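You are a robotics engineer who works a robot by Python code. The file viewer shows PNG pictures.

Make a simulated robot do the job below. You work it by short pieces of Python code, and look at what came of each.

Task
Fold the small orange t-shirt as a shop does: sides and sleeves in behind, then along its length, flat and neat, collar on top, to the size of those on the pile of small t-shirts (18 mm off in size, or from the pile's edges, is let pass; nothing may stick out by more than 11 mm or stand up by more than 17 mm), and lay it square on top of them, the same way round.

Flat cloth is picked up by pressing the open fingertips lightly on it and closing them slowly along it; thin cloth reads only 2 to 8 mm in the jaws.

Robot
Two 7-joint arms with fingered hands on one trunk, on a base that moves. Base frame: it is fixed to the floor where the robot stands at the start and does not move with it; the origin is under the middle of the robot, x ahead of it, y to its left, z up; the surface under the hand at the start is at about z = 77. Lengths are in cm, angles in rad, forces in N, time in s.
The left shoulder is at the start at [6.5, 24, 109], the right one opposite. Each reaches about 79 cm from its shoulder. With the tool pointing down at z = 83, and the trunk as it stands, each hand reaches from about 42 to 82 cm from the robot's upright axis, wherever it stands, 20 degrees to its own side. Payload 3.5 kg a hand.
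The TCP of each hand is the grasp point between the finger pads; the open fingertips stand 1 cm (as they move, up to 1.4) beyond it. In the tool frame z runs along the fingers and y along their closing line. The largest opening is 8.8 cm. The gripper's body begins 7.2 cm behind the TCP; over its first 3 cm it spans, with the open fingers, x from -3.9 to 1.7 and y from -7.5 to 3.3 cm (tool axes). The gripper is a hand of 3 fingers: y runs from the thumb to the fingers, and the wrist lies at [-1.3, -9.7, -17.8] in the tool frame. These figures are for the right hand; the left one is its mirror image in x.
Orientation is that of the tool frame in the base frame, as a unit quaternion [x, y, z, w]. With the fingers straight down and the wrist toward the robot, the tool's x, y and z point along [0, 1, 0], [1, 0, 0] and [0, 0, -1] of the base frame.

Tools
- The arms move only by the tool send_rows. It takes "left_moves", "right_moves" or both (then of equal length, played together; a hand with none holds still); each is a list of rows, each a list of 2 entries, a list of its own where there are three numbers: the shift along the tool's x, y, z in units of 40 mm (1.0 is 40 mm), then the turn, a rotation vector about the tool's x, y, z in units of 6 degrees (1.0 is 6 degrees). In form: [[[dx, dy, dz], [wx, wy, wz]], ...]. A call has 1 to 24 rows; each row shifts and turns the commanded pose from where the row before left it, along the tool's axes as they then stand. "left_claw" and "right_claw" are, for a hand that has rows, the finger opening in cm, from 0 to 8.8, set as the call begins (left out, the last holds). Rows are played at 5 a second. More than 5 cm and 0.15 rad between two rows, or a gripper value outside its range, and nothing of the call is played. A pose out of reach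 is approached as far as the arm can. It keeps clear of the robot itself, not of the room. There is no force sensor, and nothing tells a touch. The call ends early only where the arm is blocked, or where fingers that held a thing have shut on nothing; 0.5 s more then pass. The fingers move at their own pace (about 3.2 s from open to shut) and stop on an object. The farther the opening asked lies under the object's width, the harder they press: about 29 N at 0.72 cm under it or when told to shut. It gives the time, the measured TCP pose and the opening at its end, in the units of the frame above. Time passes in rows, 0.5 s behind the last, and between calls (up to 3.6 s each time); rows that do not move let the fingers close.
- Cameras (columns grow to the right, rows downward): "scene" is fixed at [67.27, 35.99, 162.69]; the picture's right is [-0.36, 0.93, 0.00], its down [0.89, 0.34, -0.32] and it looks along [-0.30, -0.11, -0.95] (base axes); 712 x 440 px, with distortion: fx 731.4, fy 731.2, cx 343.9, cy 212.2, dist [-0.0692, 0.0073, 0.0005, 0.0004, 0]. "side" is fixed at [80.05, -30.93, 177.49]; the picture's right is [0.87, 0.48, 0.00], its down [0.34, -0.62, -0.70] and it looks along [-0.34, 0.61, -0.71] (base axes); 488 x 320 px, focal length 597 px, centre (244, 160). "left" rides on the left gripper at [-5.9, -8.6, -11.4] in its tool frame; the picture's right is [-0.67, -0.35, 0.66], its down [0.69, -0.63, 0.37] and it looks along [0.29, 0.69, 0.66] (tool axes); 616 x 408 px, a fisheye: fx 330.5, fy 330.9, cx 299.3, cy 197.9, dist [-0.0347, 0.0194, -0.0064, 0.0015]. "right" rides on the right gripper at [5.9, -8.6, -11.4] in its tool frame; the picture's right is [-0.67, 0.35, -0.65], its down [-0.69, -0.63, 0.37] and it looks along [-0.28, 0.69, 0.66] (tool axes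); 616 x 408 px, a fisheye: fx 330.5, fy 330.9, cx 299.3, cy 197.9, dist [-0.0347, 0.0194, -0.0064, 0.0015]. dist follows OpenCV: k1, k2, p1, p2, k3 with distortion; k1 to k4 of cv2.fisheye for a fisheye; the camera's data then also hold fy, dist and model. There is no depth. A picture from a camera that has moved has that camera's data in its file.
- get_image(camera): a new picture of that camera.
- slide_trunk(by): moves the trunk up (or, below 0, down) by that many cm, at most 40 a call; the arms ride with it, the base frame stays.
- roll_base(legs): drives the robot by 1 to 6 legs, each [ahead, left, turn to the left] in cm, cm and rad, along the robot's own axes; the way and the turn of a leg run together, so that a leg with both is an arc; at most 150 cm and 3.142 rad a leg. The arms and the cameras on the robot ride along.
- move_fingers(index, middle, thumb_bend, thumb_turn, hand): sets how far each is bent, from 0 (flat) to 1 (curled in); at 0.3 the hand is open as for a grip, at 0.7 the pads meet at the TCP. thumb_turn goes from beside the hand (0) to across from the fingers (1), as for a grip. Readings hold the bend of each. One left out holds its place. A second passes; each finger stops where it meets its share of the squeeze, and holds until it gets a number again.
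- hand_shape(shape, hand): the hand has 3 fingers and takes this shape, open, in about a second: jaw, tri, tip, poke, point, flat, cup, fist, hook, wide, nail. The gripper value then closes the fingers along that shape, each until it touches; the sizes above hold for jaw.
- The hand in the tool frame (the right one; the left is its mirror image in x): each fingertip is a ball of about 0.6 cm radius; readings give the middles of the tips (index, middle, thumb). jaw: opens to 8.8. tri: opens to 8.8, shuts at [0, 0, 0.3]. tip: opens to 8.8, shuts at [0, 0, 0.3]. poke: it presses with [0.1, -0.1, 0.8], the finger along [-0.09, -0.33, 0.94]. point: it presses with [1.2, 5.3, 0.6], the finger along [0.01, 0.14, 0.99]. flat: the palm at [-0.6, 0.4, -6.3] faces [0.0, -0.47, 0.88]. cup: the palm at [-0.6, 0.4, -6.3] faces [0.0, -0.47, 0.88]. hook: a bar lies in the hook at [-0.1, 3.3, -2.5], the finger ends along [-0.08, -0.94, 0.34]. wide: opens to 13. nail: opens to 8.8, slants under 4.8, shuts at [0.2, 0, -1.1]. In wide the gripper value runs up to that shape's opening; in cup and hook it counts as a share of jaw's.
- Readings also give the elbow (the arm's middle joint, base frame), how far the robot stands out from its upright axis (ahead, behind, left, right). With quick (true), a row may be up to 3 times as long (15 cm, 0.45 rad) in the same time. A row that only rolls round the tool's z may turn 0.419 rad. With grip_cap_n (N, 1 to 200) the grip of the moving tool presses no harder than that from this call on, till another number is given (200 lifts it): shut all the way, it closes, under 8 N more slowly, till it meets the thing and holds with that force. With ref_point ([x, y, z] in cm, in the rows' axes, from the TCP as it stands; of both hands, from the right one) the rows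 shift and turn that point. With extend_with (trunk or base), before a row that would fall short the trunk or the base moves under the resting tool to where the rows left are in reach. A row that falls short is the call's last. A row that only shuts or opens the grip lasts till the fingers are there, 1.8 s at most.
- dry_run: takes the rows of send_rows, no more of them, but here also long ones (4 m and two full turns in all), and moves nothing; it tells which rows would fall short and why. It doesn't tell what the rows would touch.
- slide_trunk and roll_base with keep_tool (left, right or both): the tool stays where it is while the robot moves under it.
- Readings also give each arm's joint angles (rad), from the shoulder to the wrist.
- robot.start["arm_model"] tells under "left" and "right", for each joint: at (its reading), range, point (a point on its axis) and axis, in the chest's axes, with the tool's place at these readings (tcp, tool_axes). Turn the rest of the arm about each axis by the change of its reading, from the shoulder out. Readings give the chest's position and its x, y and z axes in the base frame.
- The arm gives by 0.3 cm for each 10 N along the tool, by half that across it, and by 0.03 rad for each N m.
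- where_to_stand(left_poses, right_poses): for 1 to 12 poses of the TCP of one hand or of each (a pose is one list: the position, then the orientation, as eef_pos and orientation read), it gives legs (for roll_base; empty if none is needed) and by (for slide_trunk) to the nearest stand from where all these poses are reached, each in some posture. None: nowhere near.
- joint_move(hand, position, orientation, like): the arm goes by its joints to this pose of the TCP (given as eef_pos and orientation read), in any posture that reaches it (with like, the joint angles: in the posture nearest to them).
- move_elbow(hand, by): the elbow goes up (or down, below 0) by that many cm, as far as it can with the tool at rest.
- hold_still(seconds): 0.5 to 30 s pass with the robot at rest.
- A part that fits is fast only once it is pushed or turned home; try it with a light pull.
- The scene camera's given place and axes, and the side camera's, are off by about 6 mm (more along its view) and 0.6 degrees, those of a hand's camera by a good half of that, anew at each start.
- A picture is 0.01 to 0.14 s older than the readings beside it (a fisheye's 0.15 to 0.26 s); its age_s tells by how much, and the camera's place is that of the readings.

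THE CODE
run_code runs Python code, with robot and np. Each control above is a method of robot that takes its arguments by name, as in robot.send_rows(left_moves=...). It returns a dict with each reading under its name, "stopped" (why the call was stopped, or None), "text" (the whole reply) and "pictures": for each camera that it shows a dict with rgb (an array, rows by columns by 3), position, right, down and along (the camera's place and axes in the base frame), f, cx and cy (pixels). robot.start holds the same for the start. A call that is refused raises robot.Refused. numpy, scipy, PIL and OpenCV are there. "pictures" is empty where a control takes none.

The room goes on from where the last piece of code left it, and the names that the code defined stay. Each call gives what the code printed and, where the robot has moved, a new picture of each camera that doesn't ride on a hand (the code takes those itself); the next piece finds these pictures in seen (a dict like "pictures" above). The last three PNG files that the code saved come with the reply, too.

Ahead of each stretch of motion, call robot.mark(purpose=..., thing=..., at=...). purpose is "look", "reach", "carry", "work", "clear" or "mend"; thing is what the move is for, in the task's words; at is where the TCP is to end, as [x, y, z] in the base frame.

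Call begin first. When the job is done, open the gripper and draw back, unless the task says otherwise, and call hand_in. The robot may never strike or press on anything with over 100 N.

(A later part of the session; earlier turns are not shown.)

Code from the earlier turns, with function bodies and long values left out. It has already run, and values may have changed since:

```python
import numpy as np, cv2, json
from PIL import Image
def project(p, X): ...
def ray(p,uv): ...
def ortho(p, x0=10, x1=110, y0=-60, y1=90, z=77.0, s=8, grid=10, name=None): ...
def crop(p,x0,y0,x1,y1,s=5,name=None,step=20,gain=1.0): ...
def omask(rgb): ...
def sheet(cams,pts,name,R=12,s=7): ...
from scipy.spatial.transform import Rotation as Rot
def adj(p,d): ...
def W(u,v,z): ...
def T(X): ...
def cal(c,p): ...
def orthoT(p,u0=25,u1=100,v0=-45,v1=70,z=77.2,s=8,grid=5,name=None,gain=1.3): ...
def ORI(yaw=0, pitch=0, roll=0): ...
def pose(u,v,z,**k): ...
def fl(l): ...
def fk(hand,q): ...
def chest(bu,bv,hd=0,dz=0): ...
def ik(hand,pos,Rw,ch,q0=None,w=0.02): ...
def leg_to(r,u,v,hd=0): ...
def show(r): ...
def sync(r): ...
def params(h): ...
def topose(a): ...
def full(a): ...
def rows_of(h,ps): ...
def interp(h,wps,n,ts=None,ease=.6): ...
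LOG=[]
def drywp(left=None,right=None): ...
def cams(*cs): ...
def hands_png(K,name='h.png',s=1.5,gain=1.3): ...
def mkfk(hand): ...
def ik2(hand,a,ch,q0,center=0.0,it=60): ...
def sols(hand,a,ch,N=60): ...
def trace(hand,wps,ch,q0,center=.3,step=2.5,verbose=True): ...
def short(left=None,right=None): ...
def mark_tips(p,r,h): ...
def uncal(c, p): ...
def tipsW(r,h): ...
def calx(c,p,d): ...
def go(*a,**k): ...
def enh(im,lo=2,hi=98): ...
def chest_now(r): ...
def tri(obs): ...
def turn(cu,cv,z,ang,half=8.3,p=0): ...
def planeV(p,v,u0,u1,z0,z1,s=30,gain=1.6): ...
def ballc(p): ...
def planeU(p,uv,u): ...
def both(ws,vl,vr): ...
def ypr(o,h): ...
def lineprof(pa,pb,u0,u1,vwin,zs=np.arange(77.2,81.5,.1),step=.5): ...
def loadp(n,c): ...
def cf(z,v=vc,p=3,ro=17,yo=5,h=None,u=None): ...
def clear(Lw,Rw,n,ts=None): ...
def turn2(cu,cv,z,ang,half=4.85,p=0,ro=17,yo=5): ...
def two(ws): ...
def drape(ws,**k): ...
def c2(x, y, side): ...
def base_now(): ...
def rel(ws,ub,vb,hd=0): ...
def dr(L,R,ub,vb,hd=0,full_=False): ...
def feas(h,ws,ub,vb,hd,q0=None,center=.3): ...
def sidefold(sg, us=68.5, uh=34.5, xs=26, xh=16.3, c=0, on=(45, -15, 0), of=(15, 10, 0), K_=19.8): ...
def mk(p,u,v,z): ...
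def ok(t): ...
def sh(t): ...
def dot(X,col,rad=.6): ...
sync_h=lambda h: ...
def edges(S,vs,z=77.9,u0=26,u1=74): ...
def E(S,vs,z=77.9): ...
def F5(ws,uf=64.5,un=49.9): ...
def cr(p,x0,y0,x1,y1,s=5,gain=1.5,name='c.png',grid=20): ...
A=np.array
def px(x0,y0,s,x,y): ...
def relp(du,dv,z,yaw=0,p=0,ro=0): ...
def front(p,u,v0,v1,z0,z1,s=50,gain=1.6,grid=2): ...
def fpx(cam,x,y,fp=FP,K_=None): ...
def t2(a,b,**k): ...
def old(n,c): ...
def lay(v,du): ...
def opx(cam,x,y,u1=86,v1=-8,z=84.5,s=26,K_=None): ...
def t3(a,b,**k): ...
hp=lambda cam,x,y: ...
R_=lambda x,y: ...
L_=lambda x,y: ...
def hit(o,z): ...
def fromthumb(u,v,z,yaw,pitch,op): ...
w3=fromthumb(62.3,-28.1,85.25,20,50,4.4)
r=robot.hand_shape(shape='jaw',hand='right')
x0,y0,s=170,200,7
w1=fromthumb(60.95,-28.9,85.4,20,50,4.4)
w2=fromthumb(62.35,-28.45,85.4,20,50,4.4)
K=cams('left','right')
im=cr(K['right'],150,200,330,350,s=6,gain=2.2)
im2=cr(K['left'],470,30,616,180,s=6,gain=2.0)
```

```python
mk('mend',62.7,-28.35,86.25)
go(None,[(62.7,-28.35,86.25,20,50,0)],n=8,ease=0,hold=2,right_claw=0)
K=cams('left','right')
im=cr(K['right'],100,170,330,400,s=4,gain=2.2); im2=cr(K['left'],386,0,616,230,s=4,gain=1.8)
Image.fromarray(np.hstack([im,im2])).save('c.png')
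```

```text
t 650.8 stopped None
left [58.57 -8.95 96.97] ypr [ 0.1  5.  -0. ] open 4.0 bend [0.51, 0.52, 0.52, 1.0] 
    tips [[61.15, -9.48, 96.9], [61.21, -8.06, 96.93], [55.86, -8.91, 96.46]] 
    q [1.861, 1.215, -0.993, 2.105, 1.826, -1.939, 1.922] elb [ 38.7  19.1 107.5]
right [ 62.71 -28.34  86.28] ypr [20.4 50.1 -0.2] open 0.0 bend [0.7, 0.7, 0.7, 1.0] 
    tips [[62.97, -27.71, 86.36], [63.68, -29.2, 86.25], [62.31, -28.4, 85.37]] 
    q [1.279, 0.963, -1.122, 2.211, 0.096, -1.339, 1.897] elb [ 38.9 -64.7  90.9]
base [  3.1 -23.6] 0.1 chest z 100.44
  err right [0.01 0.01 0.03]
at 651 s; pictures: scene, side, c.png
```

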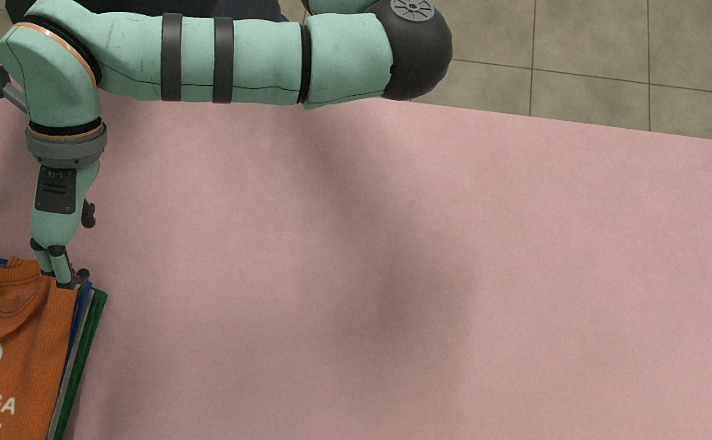

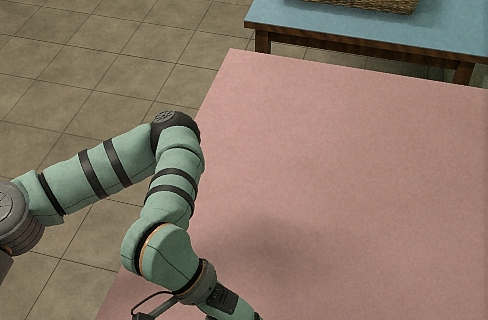

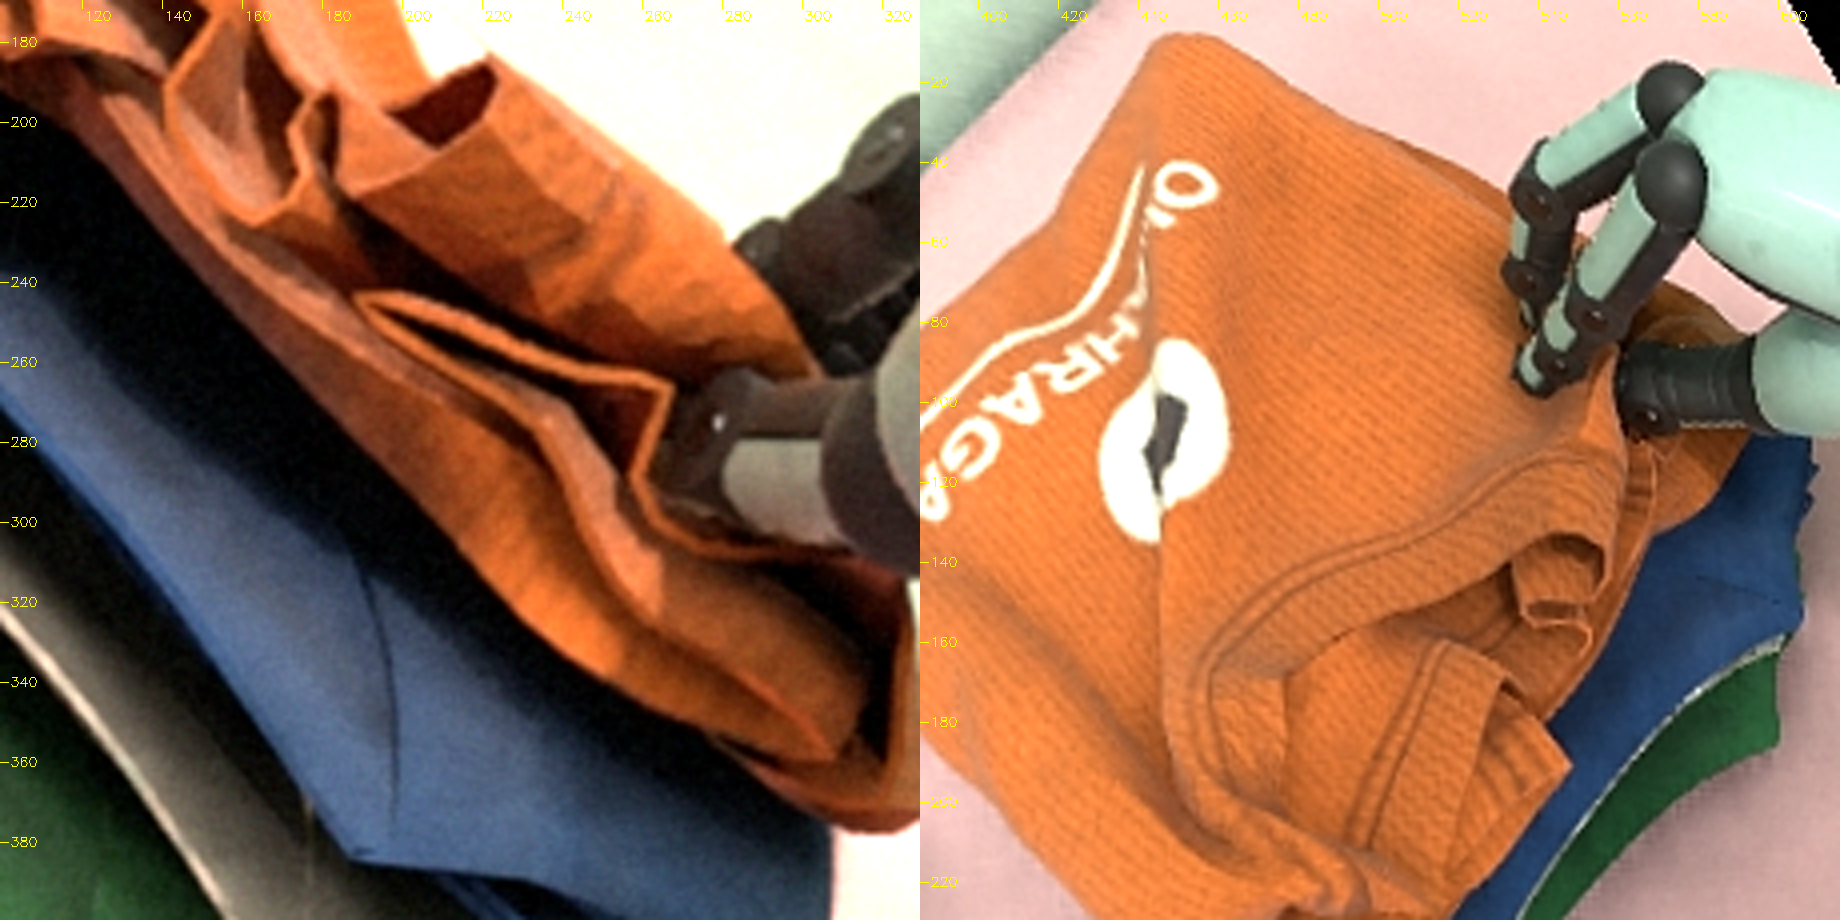

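```python
mk('mend',60.3,-29.3,86.05)
go(None,[(62.2,-28.55,86.05,20,50,0),(60.3,-29.3,86.05,21,50,0)],n=7)
K=cams('left','right')
im=cr(K['right'],100,170,330,400,s=4,gain=2.2); im2=cr(K['left'],386,0,616,230,s=4,gain=1.8)
Image.fromarray(np.hstack([im,im2])).save('c.png')
orthoT(K['left'],52,86,-38,-8,z=84.5,s=26,grid=2,gain=1.6,name='o.png');
```

```text
t 652.6 stopped None
left [58.57 -8.97 96.97] ypr [ 0.1  5.  -0. ] open 4.0 bend [0.51, 0.52, 0.52, 1.0] 
    tips [[61.15, -9.5, 96.9], [61.22, -8.08, 96.93], [55.87, -8.94, 96.46]] 
    q [1.861, 1.215, -0.993, 2.105, 1.826, -1.939, 1.922] elb [ 38.7  19.1 107.5]
right [ 60.34 -29.25  86.1 ] ypr [21.4 50.2 -0.3] open 0.0 bend [0.7, 0.69, 0.7, 1.0] 
    tips [[60.59, -28.62, 86.18], [61.31, -29.94, 86.11], [60.02, -29.41, 85.24]] 
    q [1.229, 1.009, -1.11, 2.3, 0.08, -1.356, 1.899] elb [ 37.6 -66.   90.6]
base [  3.1 -23.6] 0.1 chest z 100.44
  err right [0.04 0.05 0.05]
at 653 s; pictures: scene, side, c.png, o.png
```

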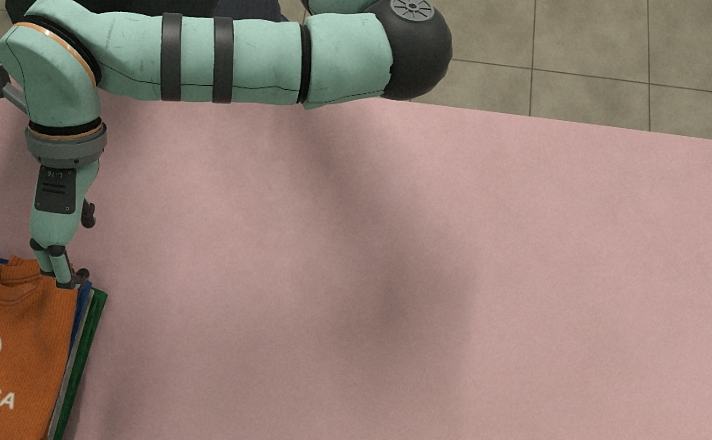

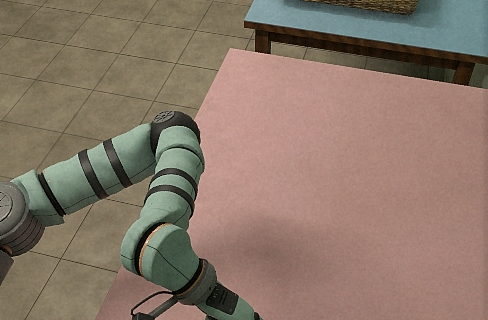

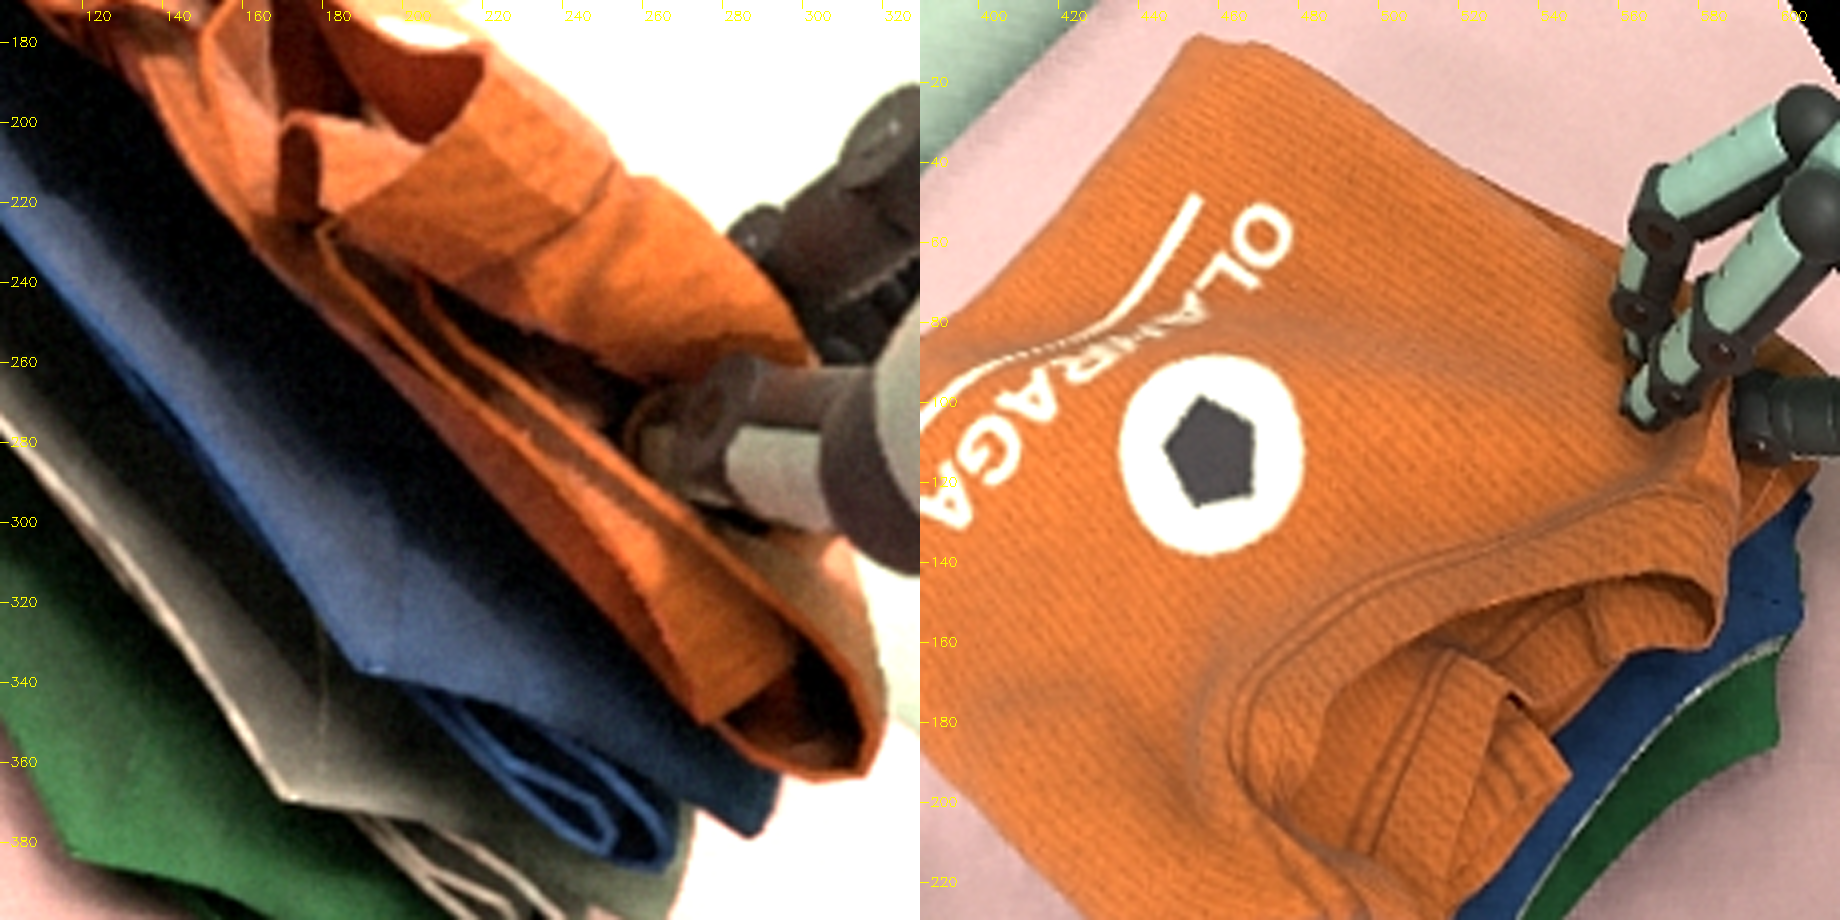

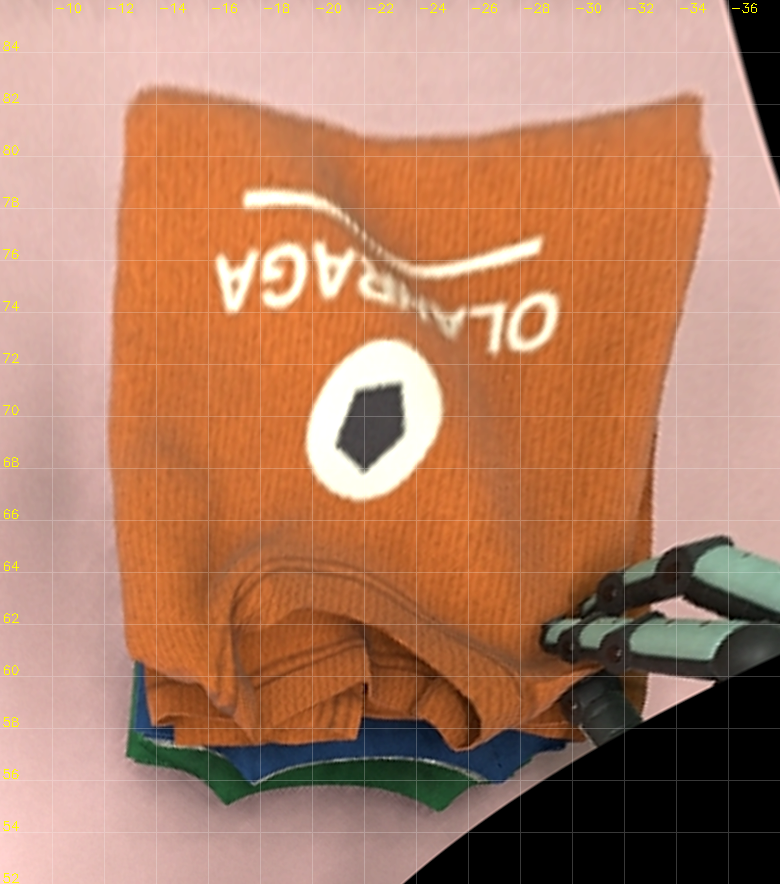

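```python
mk('mend',60.6,-31.7,87.2)
go(None,[(60.5,-29.6,87.1,22,50,0),(60.6,-31.7,87.2,26,50,0)],n=8)
K=cams('left','right')
im=cr(K['right'],30,100,330,400,s=3,gain=2.0); im2=cr(K['left'],316,0,616,300,s=3,gain=1.8)
Image.fromarray(np.hstack([im,im2])).save('c.png')
orthoT(K['left'],52,86,-38,-8,z=85.5,s=26,grid=2,gain=1.6,name='o.png');
```

```text
t 654.6 stopped None
left [58.56 -8.98 96.98] ypr [ 0.1  5.  -0. ] open 4.0 bend [0.51, 0.52, 0.52, 1.0] 
    tips [[61.14, -9.51, 96.91], [61.2, -8.09, 96.94], [55.86, -8.94, 96.47]] 
    q [1.855, 1.213, -0.993, 2.105, 1.822, -1.936, 1.92] elb [ 38.7  19.1 107.5]
right [ 60.55 -31.68  87.21] ypr [26.2 49.9  0. ] open 0.0 bend [0.7, 0.69, 0.7, 1.0] 
    tips [[60.75, -31.02, 87.29], [61.58, -32.28, 87.22], [60.24, -31.87, 86.35]] 
    q [1.241, 1.175, -1.105, 2.316, 0.026, -1.11, 1.906] elb [ 35.5 -69.2  94.1]
base [  3.1 -23.6] 0.1 chest z 100.53
  err right [-0.05  0.02  0.01]
at 655 s; pictures: scene, side, c.png, o.png
```

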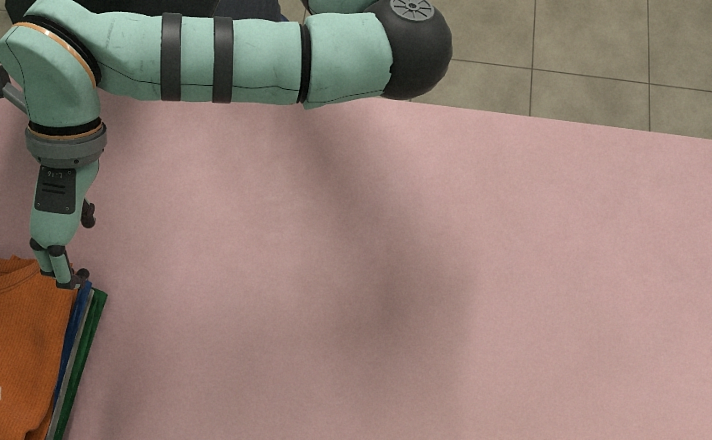

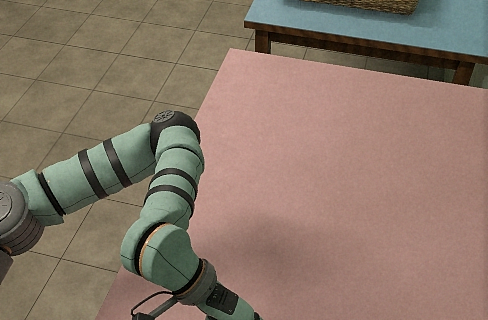

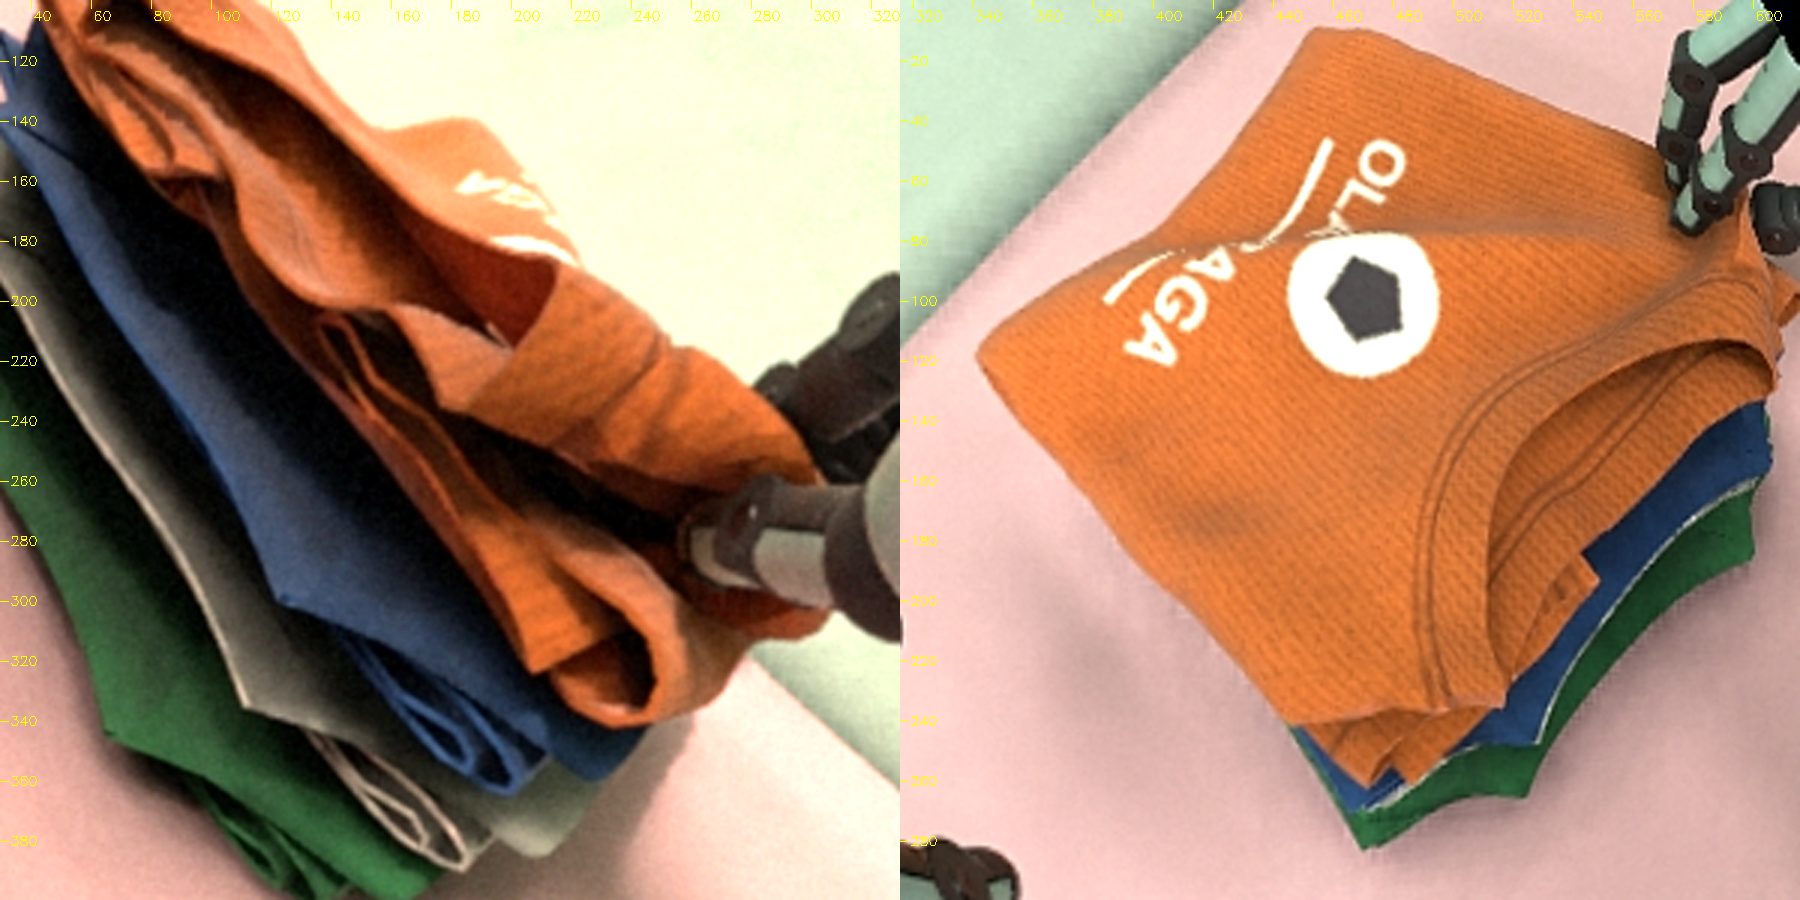

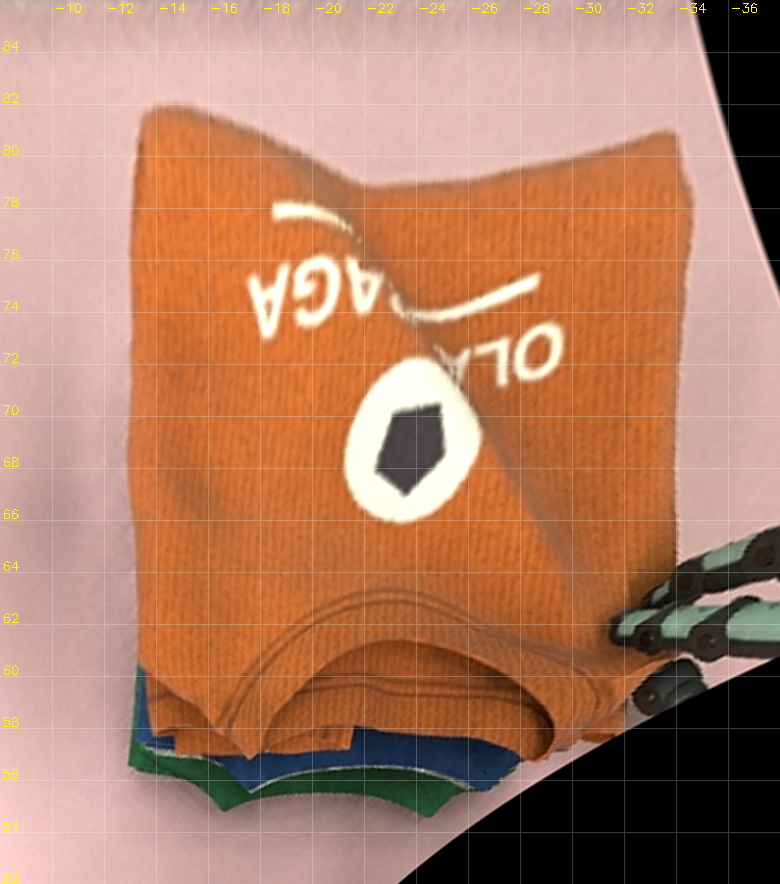

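```python
mk('mend',62.0,-31.4,86.9)
go(None,[(62.0,-31.4,86.9,22,50,0)],n=5)
K=cams('left','right')
im=cr(K['right'],30,100,330,400,s=3,gain=2.0); im2=cr(K['left'],316,0,616,300,s=3,gain=1.8)
Image.fromarray(np.hstack([im,im2])).save('c.png')
orthoT(K['left'],52,86,-38,-8,z=85.5,s=26,grid=2,gain=1.6,name='o.png');
```

```text
t 656.5 stopped None
left [58.57 -8.97 96.97] ypr [ 0.1  5.  -0. ] open 4.0 bend [0.51, 0.52, 0.52, 1.0] 
    tips [[61.15, -9.5, 96.9], [61.22, -8.08, 96.93], [55.87, -8.94, 96.46]] 
    q [1.857, 1.213, -0.993, 2.105, 1.822, -1.936, 1.92] elb [ 38.7  19.1 107.5]
right [ 61.98 -31.42  86.9 ] ypr [22.1 50.1  0.1] open 0.0 bend [0.7, 0.7, 0.7, 1.0] 
    tips [[62.22, -30.78, 86.98], [62.96, -32.08, 86.91], [61.58, -31.5, 85.96]] 
    q [1.239, 1.101, -1.094, 2.272, 0.063, -1.213, 1.902] elb [ 36.6 -67.9  92.7]
base [  3.1 -23.6] 0.1 chest z 100.53
  err right [-0.02 -0.02  0.  ]
at 657 s; pictures: scene, side, c.png, o.png
```

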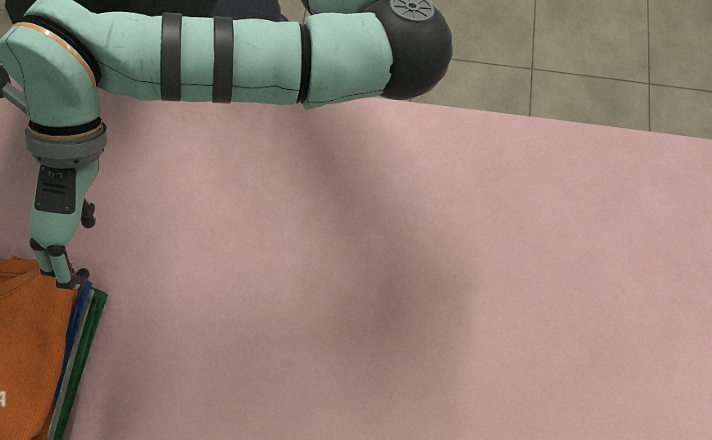

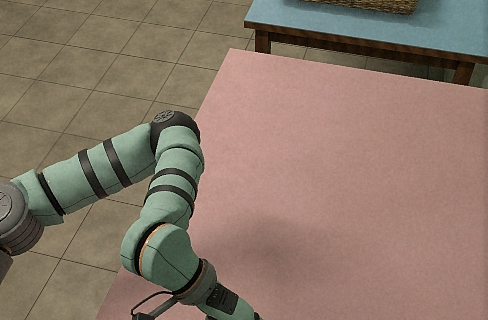

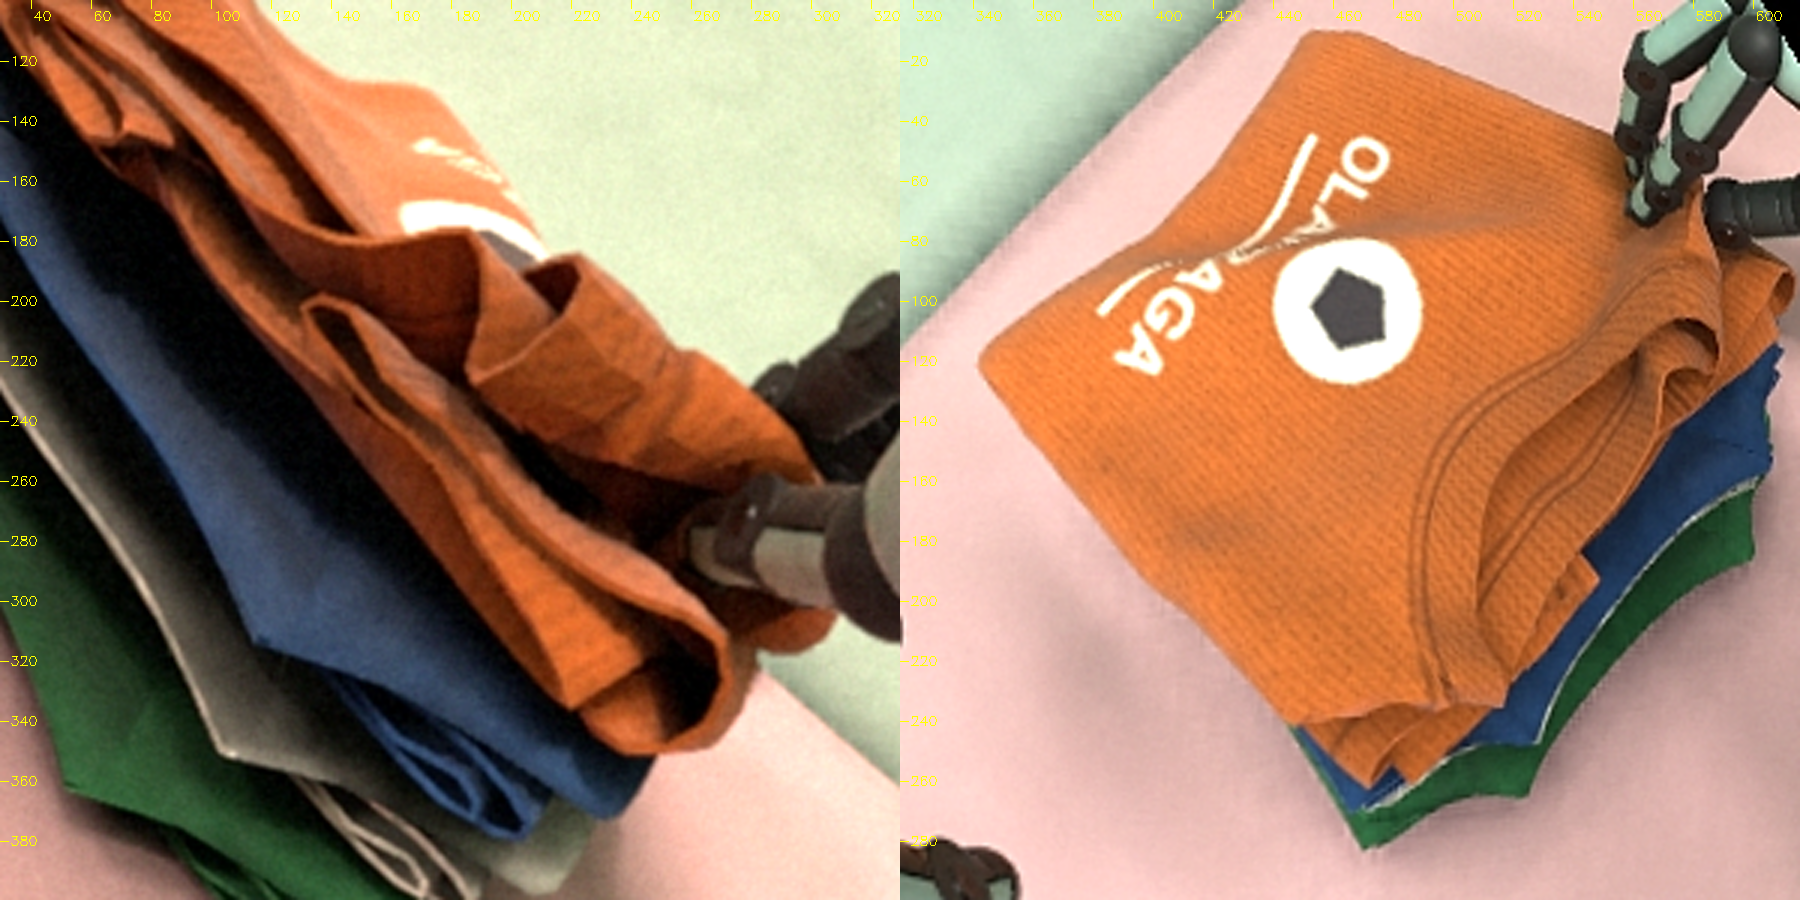

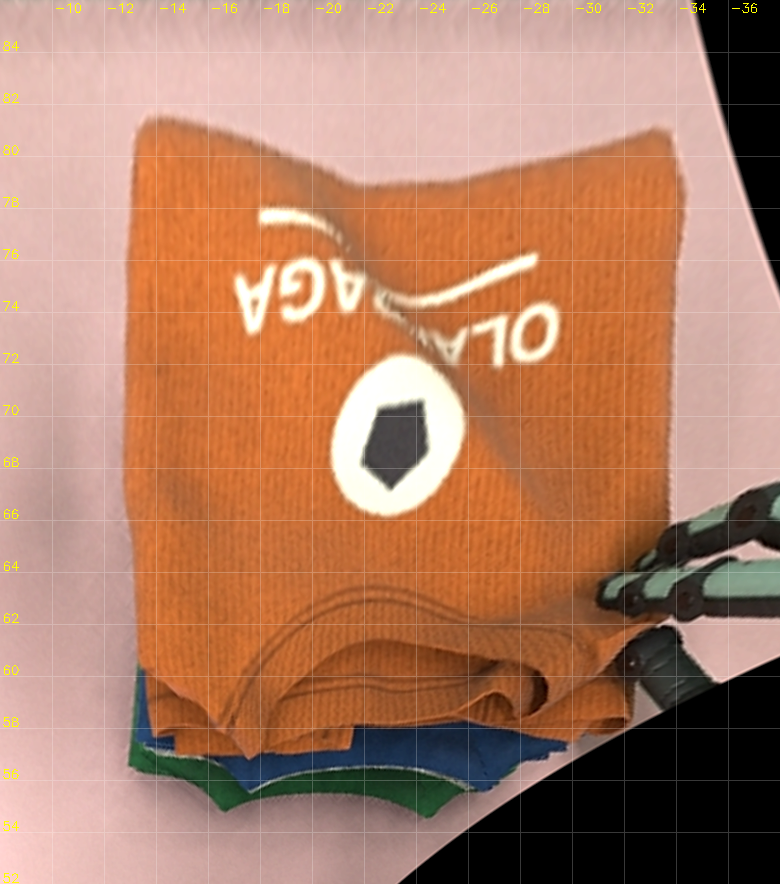

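```python
R_=lambda x,y:(K['right'],px(30,100,3,x,y))
L_=lambda x,y:(K['left'],px(316,0,3,x-900,y))
for n,a,b in [('ball',R_(512,247),L_(1348,308)),('A',R_(425,148),L_(1137,360)),('FL',R_(425,88),L_(985,355))]:
    print(n,tri([a,b]))
import os,glob,time
fs=sorted(glob.glob('/workdir/runs/start0/*'),key=os.path.getmtime)
print(len(fs),[os.path.basename(f) for f in fs[-40:]])
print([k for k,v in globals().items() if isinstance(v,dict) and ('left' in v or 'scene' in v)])
print(len(LOG), LOG[-1]['pictures'].keys())
```

```text
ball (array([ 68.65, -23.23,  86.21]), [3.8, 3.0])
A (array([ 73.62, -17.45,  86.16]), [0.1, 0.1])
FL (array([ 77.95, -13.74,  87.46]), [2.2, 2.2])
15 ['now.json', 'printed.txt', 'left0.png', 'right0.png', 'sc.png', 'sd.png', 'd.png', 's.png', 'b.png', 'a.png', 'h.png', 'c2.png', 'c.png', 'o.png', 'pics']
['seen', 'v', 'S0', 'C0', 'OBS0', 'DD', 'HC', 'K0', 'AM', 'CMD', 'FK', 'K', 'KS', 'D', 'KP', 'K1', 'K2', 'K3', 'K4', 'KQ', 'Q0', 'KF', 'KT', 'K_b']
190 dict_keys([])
at 657 s; pictures: none, as the robot has not moved
```

```python
ims=[]
for n in ['KP','K1','K2','K3','K4','KQ','KF','KT','K_b']:
    k=globals()[n]
    if 'left' in k and isinstance(k['left'],dict) and 'rgb' in k['left']:
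        im=orthoT(k['left'],52,86,-38,-8,z=85,s=15,grid=2,gain=1.6); cv2.putText(im,n,(200,495),0,.8,(255,255,255),2); ims.append(im); print(n,np.round(T(k['left']['position']),1))
while len(ims)%4: ims.append(ims[0]*0)
Image.fromarray(np.vstack([np.hstack(ims[i:i+4]) for i in range(0,len(ims),4)])).save('a.png')
print(len(os.listdir('/workdir/runs/start0/pics')),sorted(os.listdir('/workdir/runs/start0/pics'))[-5:])
```

```text
KP [ 48.  -12.2 113.7]
K1 [ 62.6 -11.  119.5]
K2 [ 62.6 -11.  119.4]
K3 [55.8 49.3 89.8]
K4 [ 70.4 -21.6 102. ]
KQ [ 50.  -12.7 112.6]
KF [ 6.3 16.2 76. ]
KT [ 49.8 -12.7 111.6]
K_b [ 45.8 -25.5  93.4]
2030 ['997_side.png', '998_left.json', '998_left.png', '999_right.json', '999_right.png']
at 657 s; pictures: a.png
```

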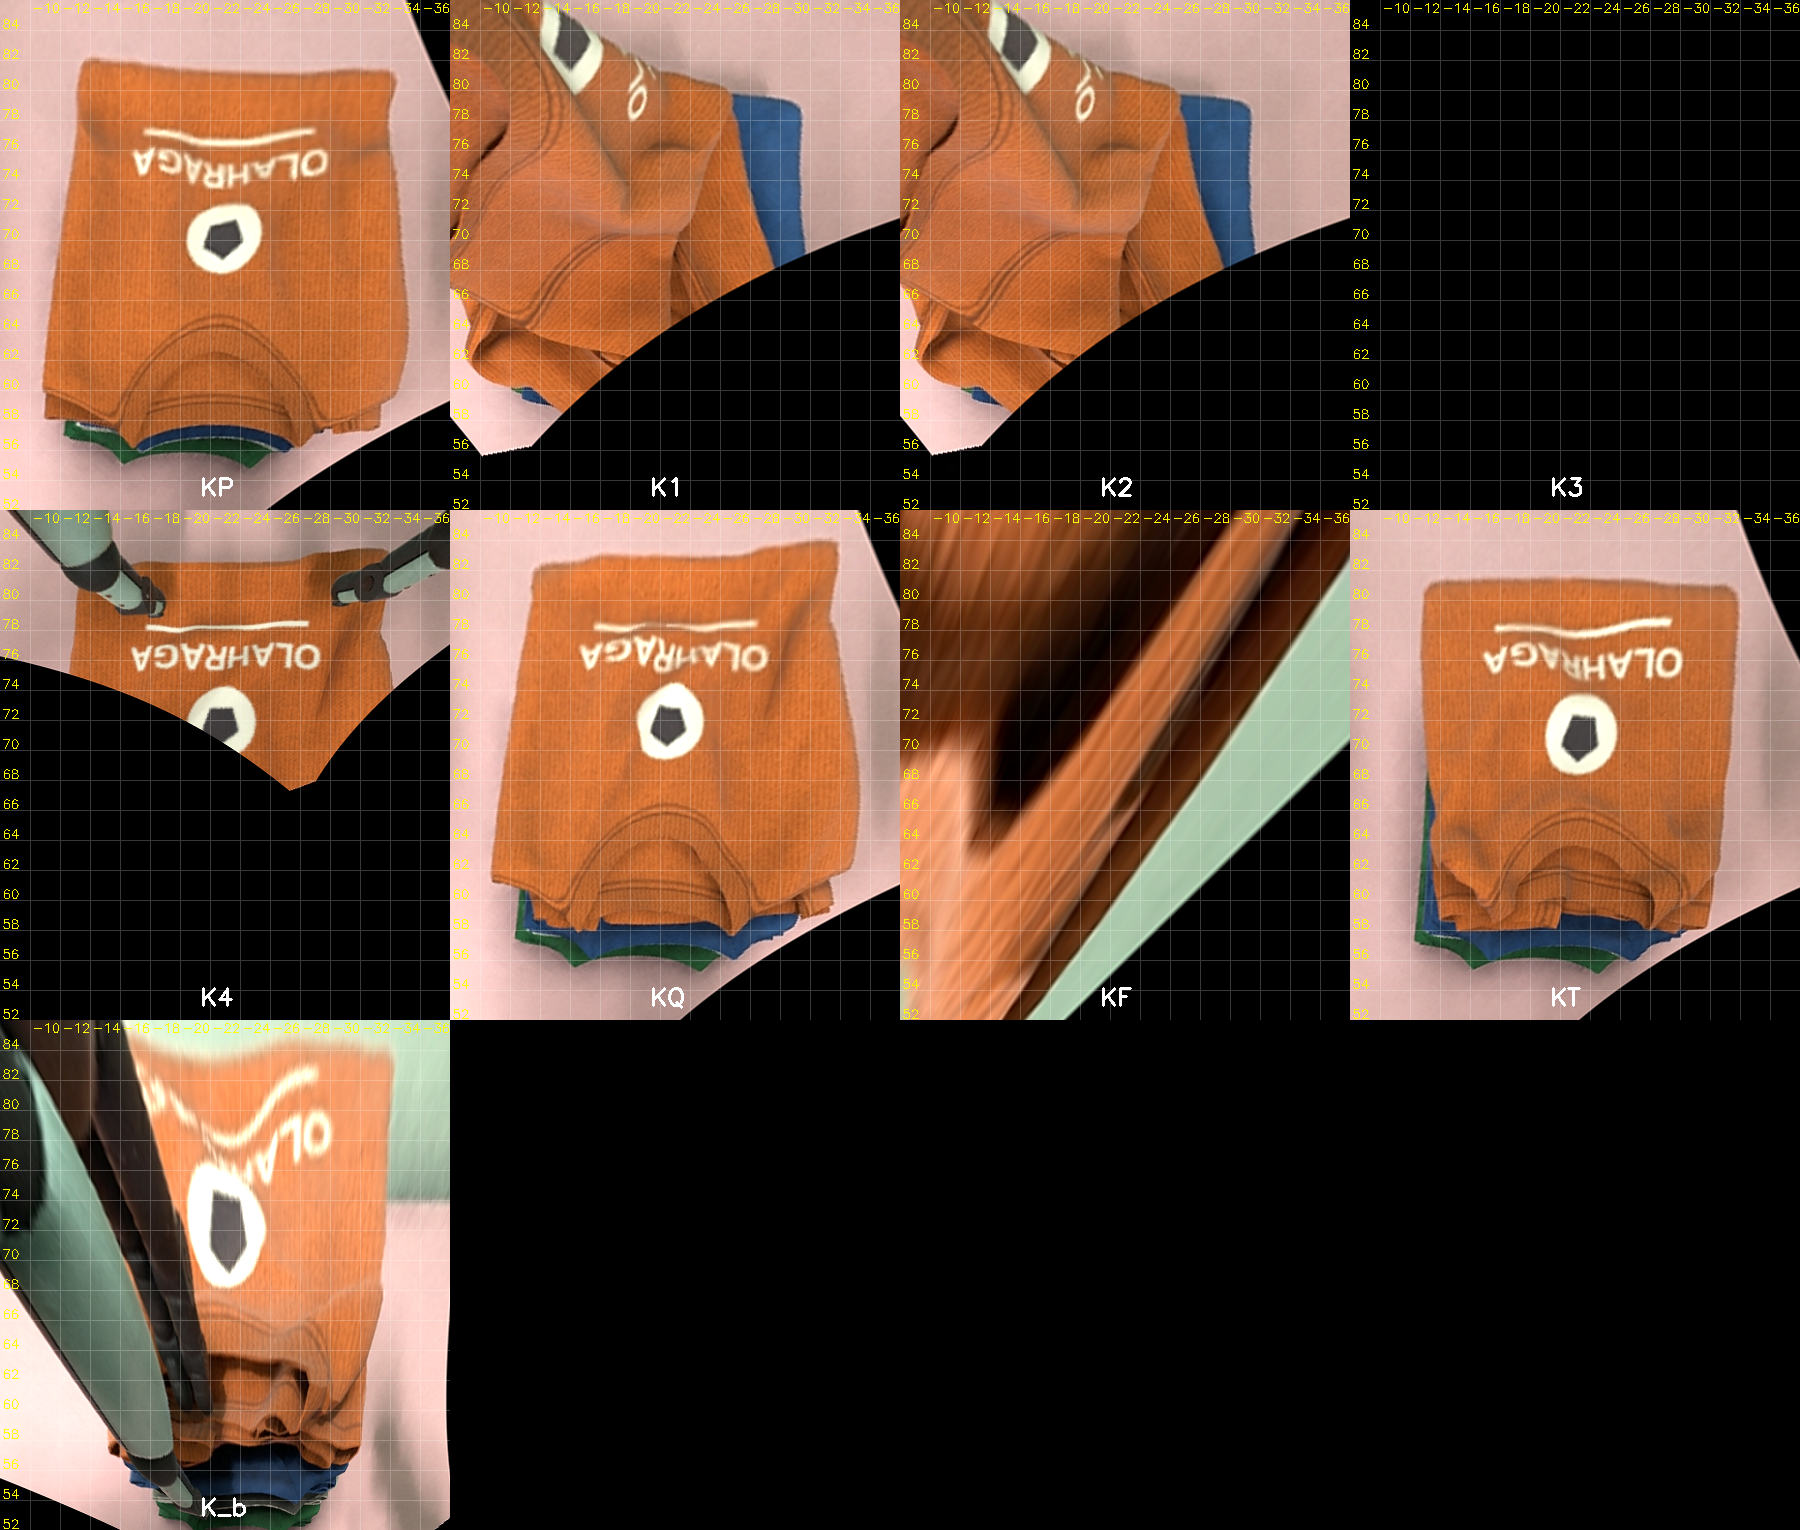

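```python
a=(60.6,-31.4,87.0,24,50,0); b=(60.6,-31.3,86.5,24,50,0)
mk('mend',*b[:3])
go(None,[a,b],n=6)
th_=T(np.array(r['right_eef_pos'])+Rot.from_quat(r['right_orientation']).as_matrix()@np.array(r['right_fingertips'][2])); print(th_)
o1=fromthumb(th_[0],th_[1],th_[2],24,50,3.0)
o2=fromthumb(th_[0]-2.6,th_[1]-1.15,th_[2]+.3,24,50,3.0)
print(np.round([o1,o2],2)); print(short(None,[o1,o2,(58.5,-35,91,22,38,0)]))
go(None,[o1],n=6,ease=0,right_claw=3.0)
K=cams('left','right')
im=cr(K['right'],30,100,330,400,s=3,gain=2.0); im2=cr(K['left'],316,0,616,300,s=3,gain=1.8)
Image.fromarray(np.hstack([im,im2])).save('c.png')
```

```text
t 659.1 stopped None
left [58.57 -8.97 96.96] ypr [ 0.1  5.  -0. ] open 4.0 bend [0.51, 0.52, 0.52, 1.0] 
    tips [[61.15, -9.5, 96.89], [61.22, -8.08, 96.92], [55.87, -8.94, 96.45]] 
    q [1.855, 1.213, -0.993, 2.105, 1.822, -1.936, 1.92] elb [ 38.7  19.1 107.5]
right [ 60.65 -31.27  86.57] ypr [23.7 50.   0.2] open 0.0 bend [0.7, 0.69, 0.7, 1.0] 
    tips [[60.85, -30.58, 86.58], [61.65, -31.91, 86.57], [60.24, -31.37, 85.63]] 
    q [1.229, 1.124, -1.112, 2.309, 0.035, -1.196, 1.915] elb [ 36.1 -68.4  92.9]
base [  3.1 -23.6] 0.1 chest z 100.55
  err right [0.05 0.03 0.07]
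[ 60.24277172 -31.37054817  85.63329684]
[[ 61.33 -30.89  87.33  24.    50.     0.  ]
 [ 58.73 -32.04  87.63  24.    50.     0.  ]]
every row is in reach
t 661.1 stopped None
left [58.57 -8.97 96.97] ypr [ 0.1  5.  -0. ] open 4.0 bend [0.51, 0.52, 0.52, 1.0] 
    tips [[61.15, -9.5, 96.9], [61.22, -8.08, 96.93], [55.87, -8.94, 96.46]] 
    q [1.855, 1.213, -0.993, 2.105, 1.822, -1.936, 1.92] elb [ 38.7  19.1 107.5]
right [ 61.33 -30.9   87.32] ypr [23.7 50.   0.2] open 3.14 bend [0.56, 0.56, 0.56, 1.0] 
    tips [[62.58, -29.76, 88.75], [63.15, -31.1, 88.7], [60.17, -31.39, 85.43]] 
    q [1.255, 1.115, -1.101, 2.292, 0.068, -1.189, 1.899] elb [ 36.6 -68.   93.3]
base [  3.1 -23.6] 0.1 chest z 100.55
  err right [ 0.   -0.01 -0.01]
at 661 s; pictures: scene, side, c.png
```

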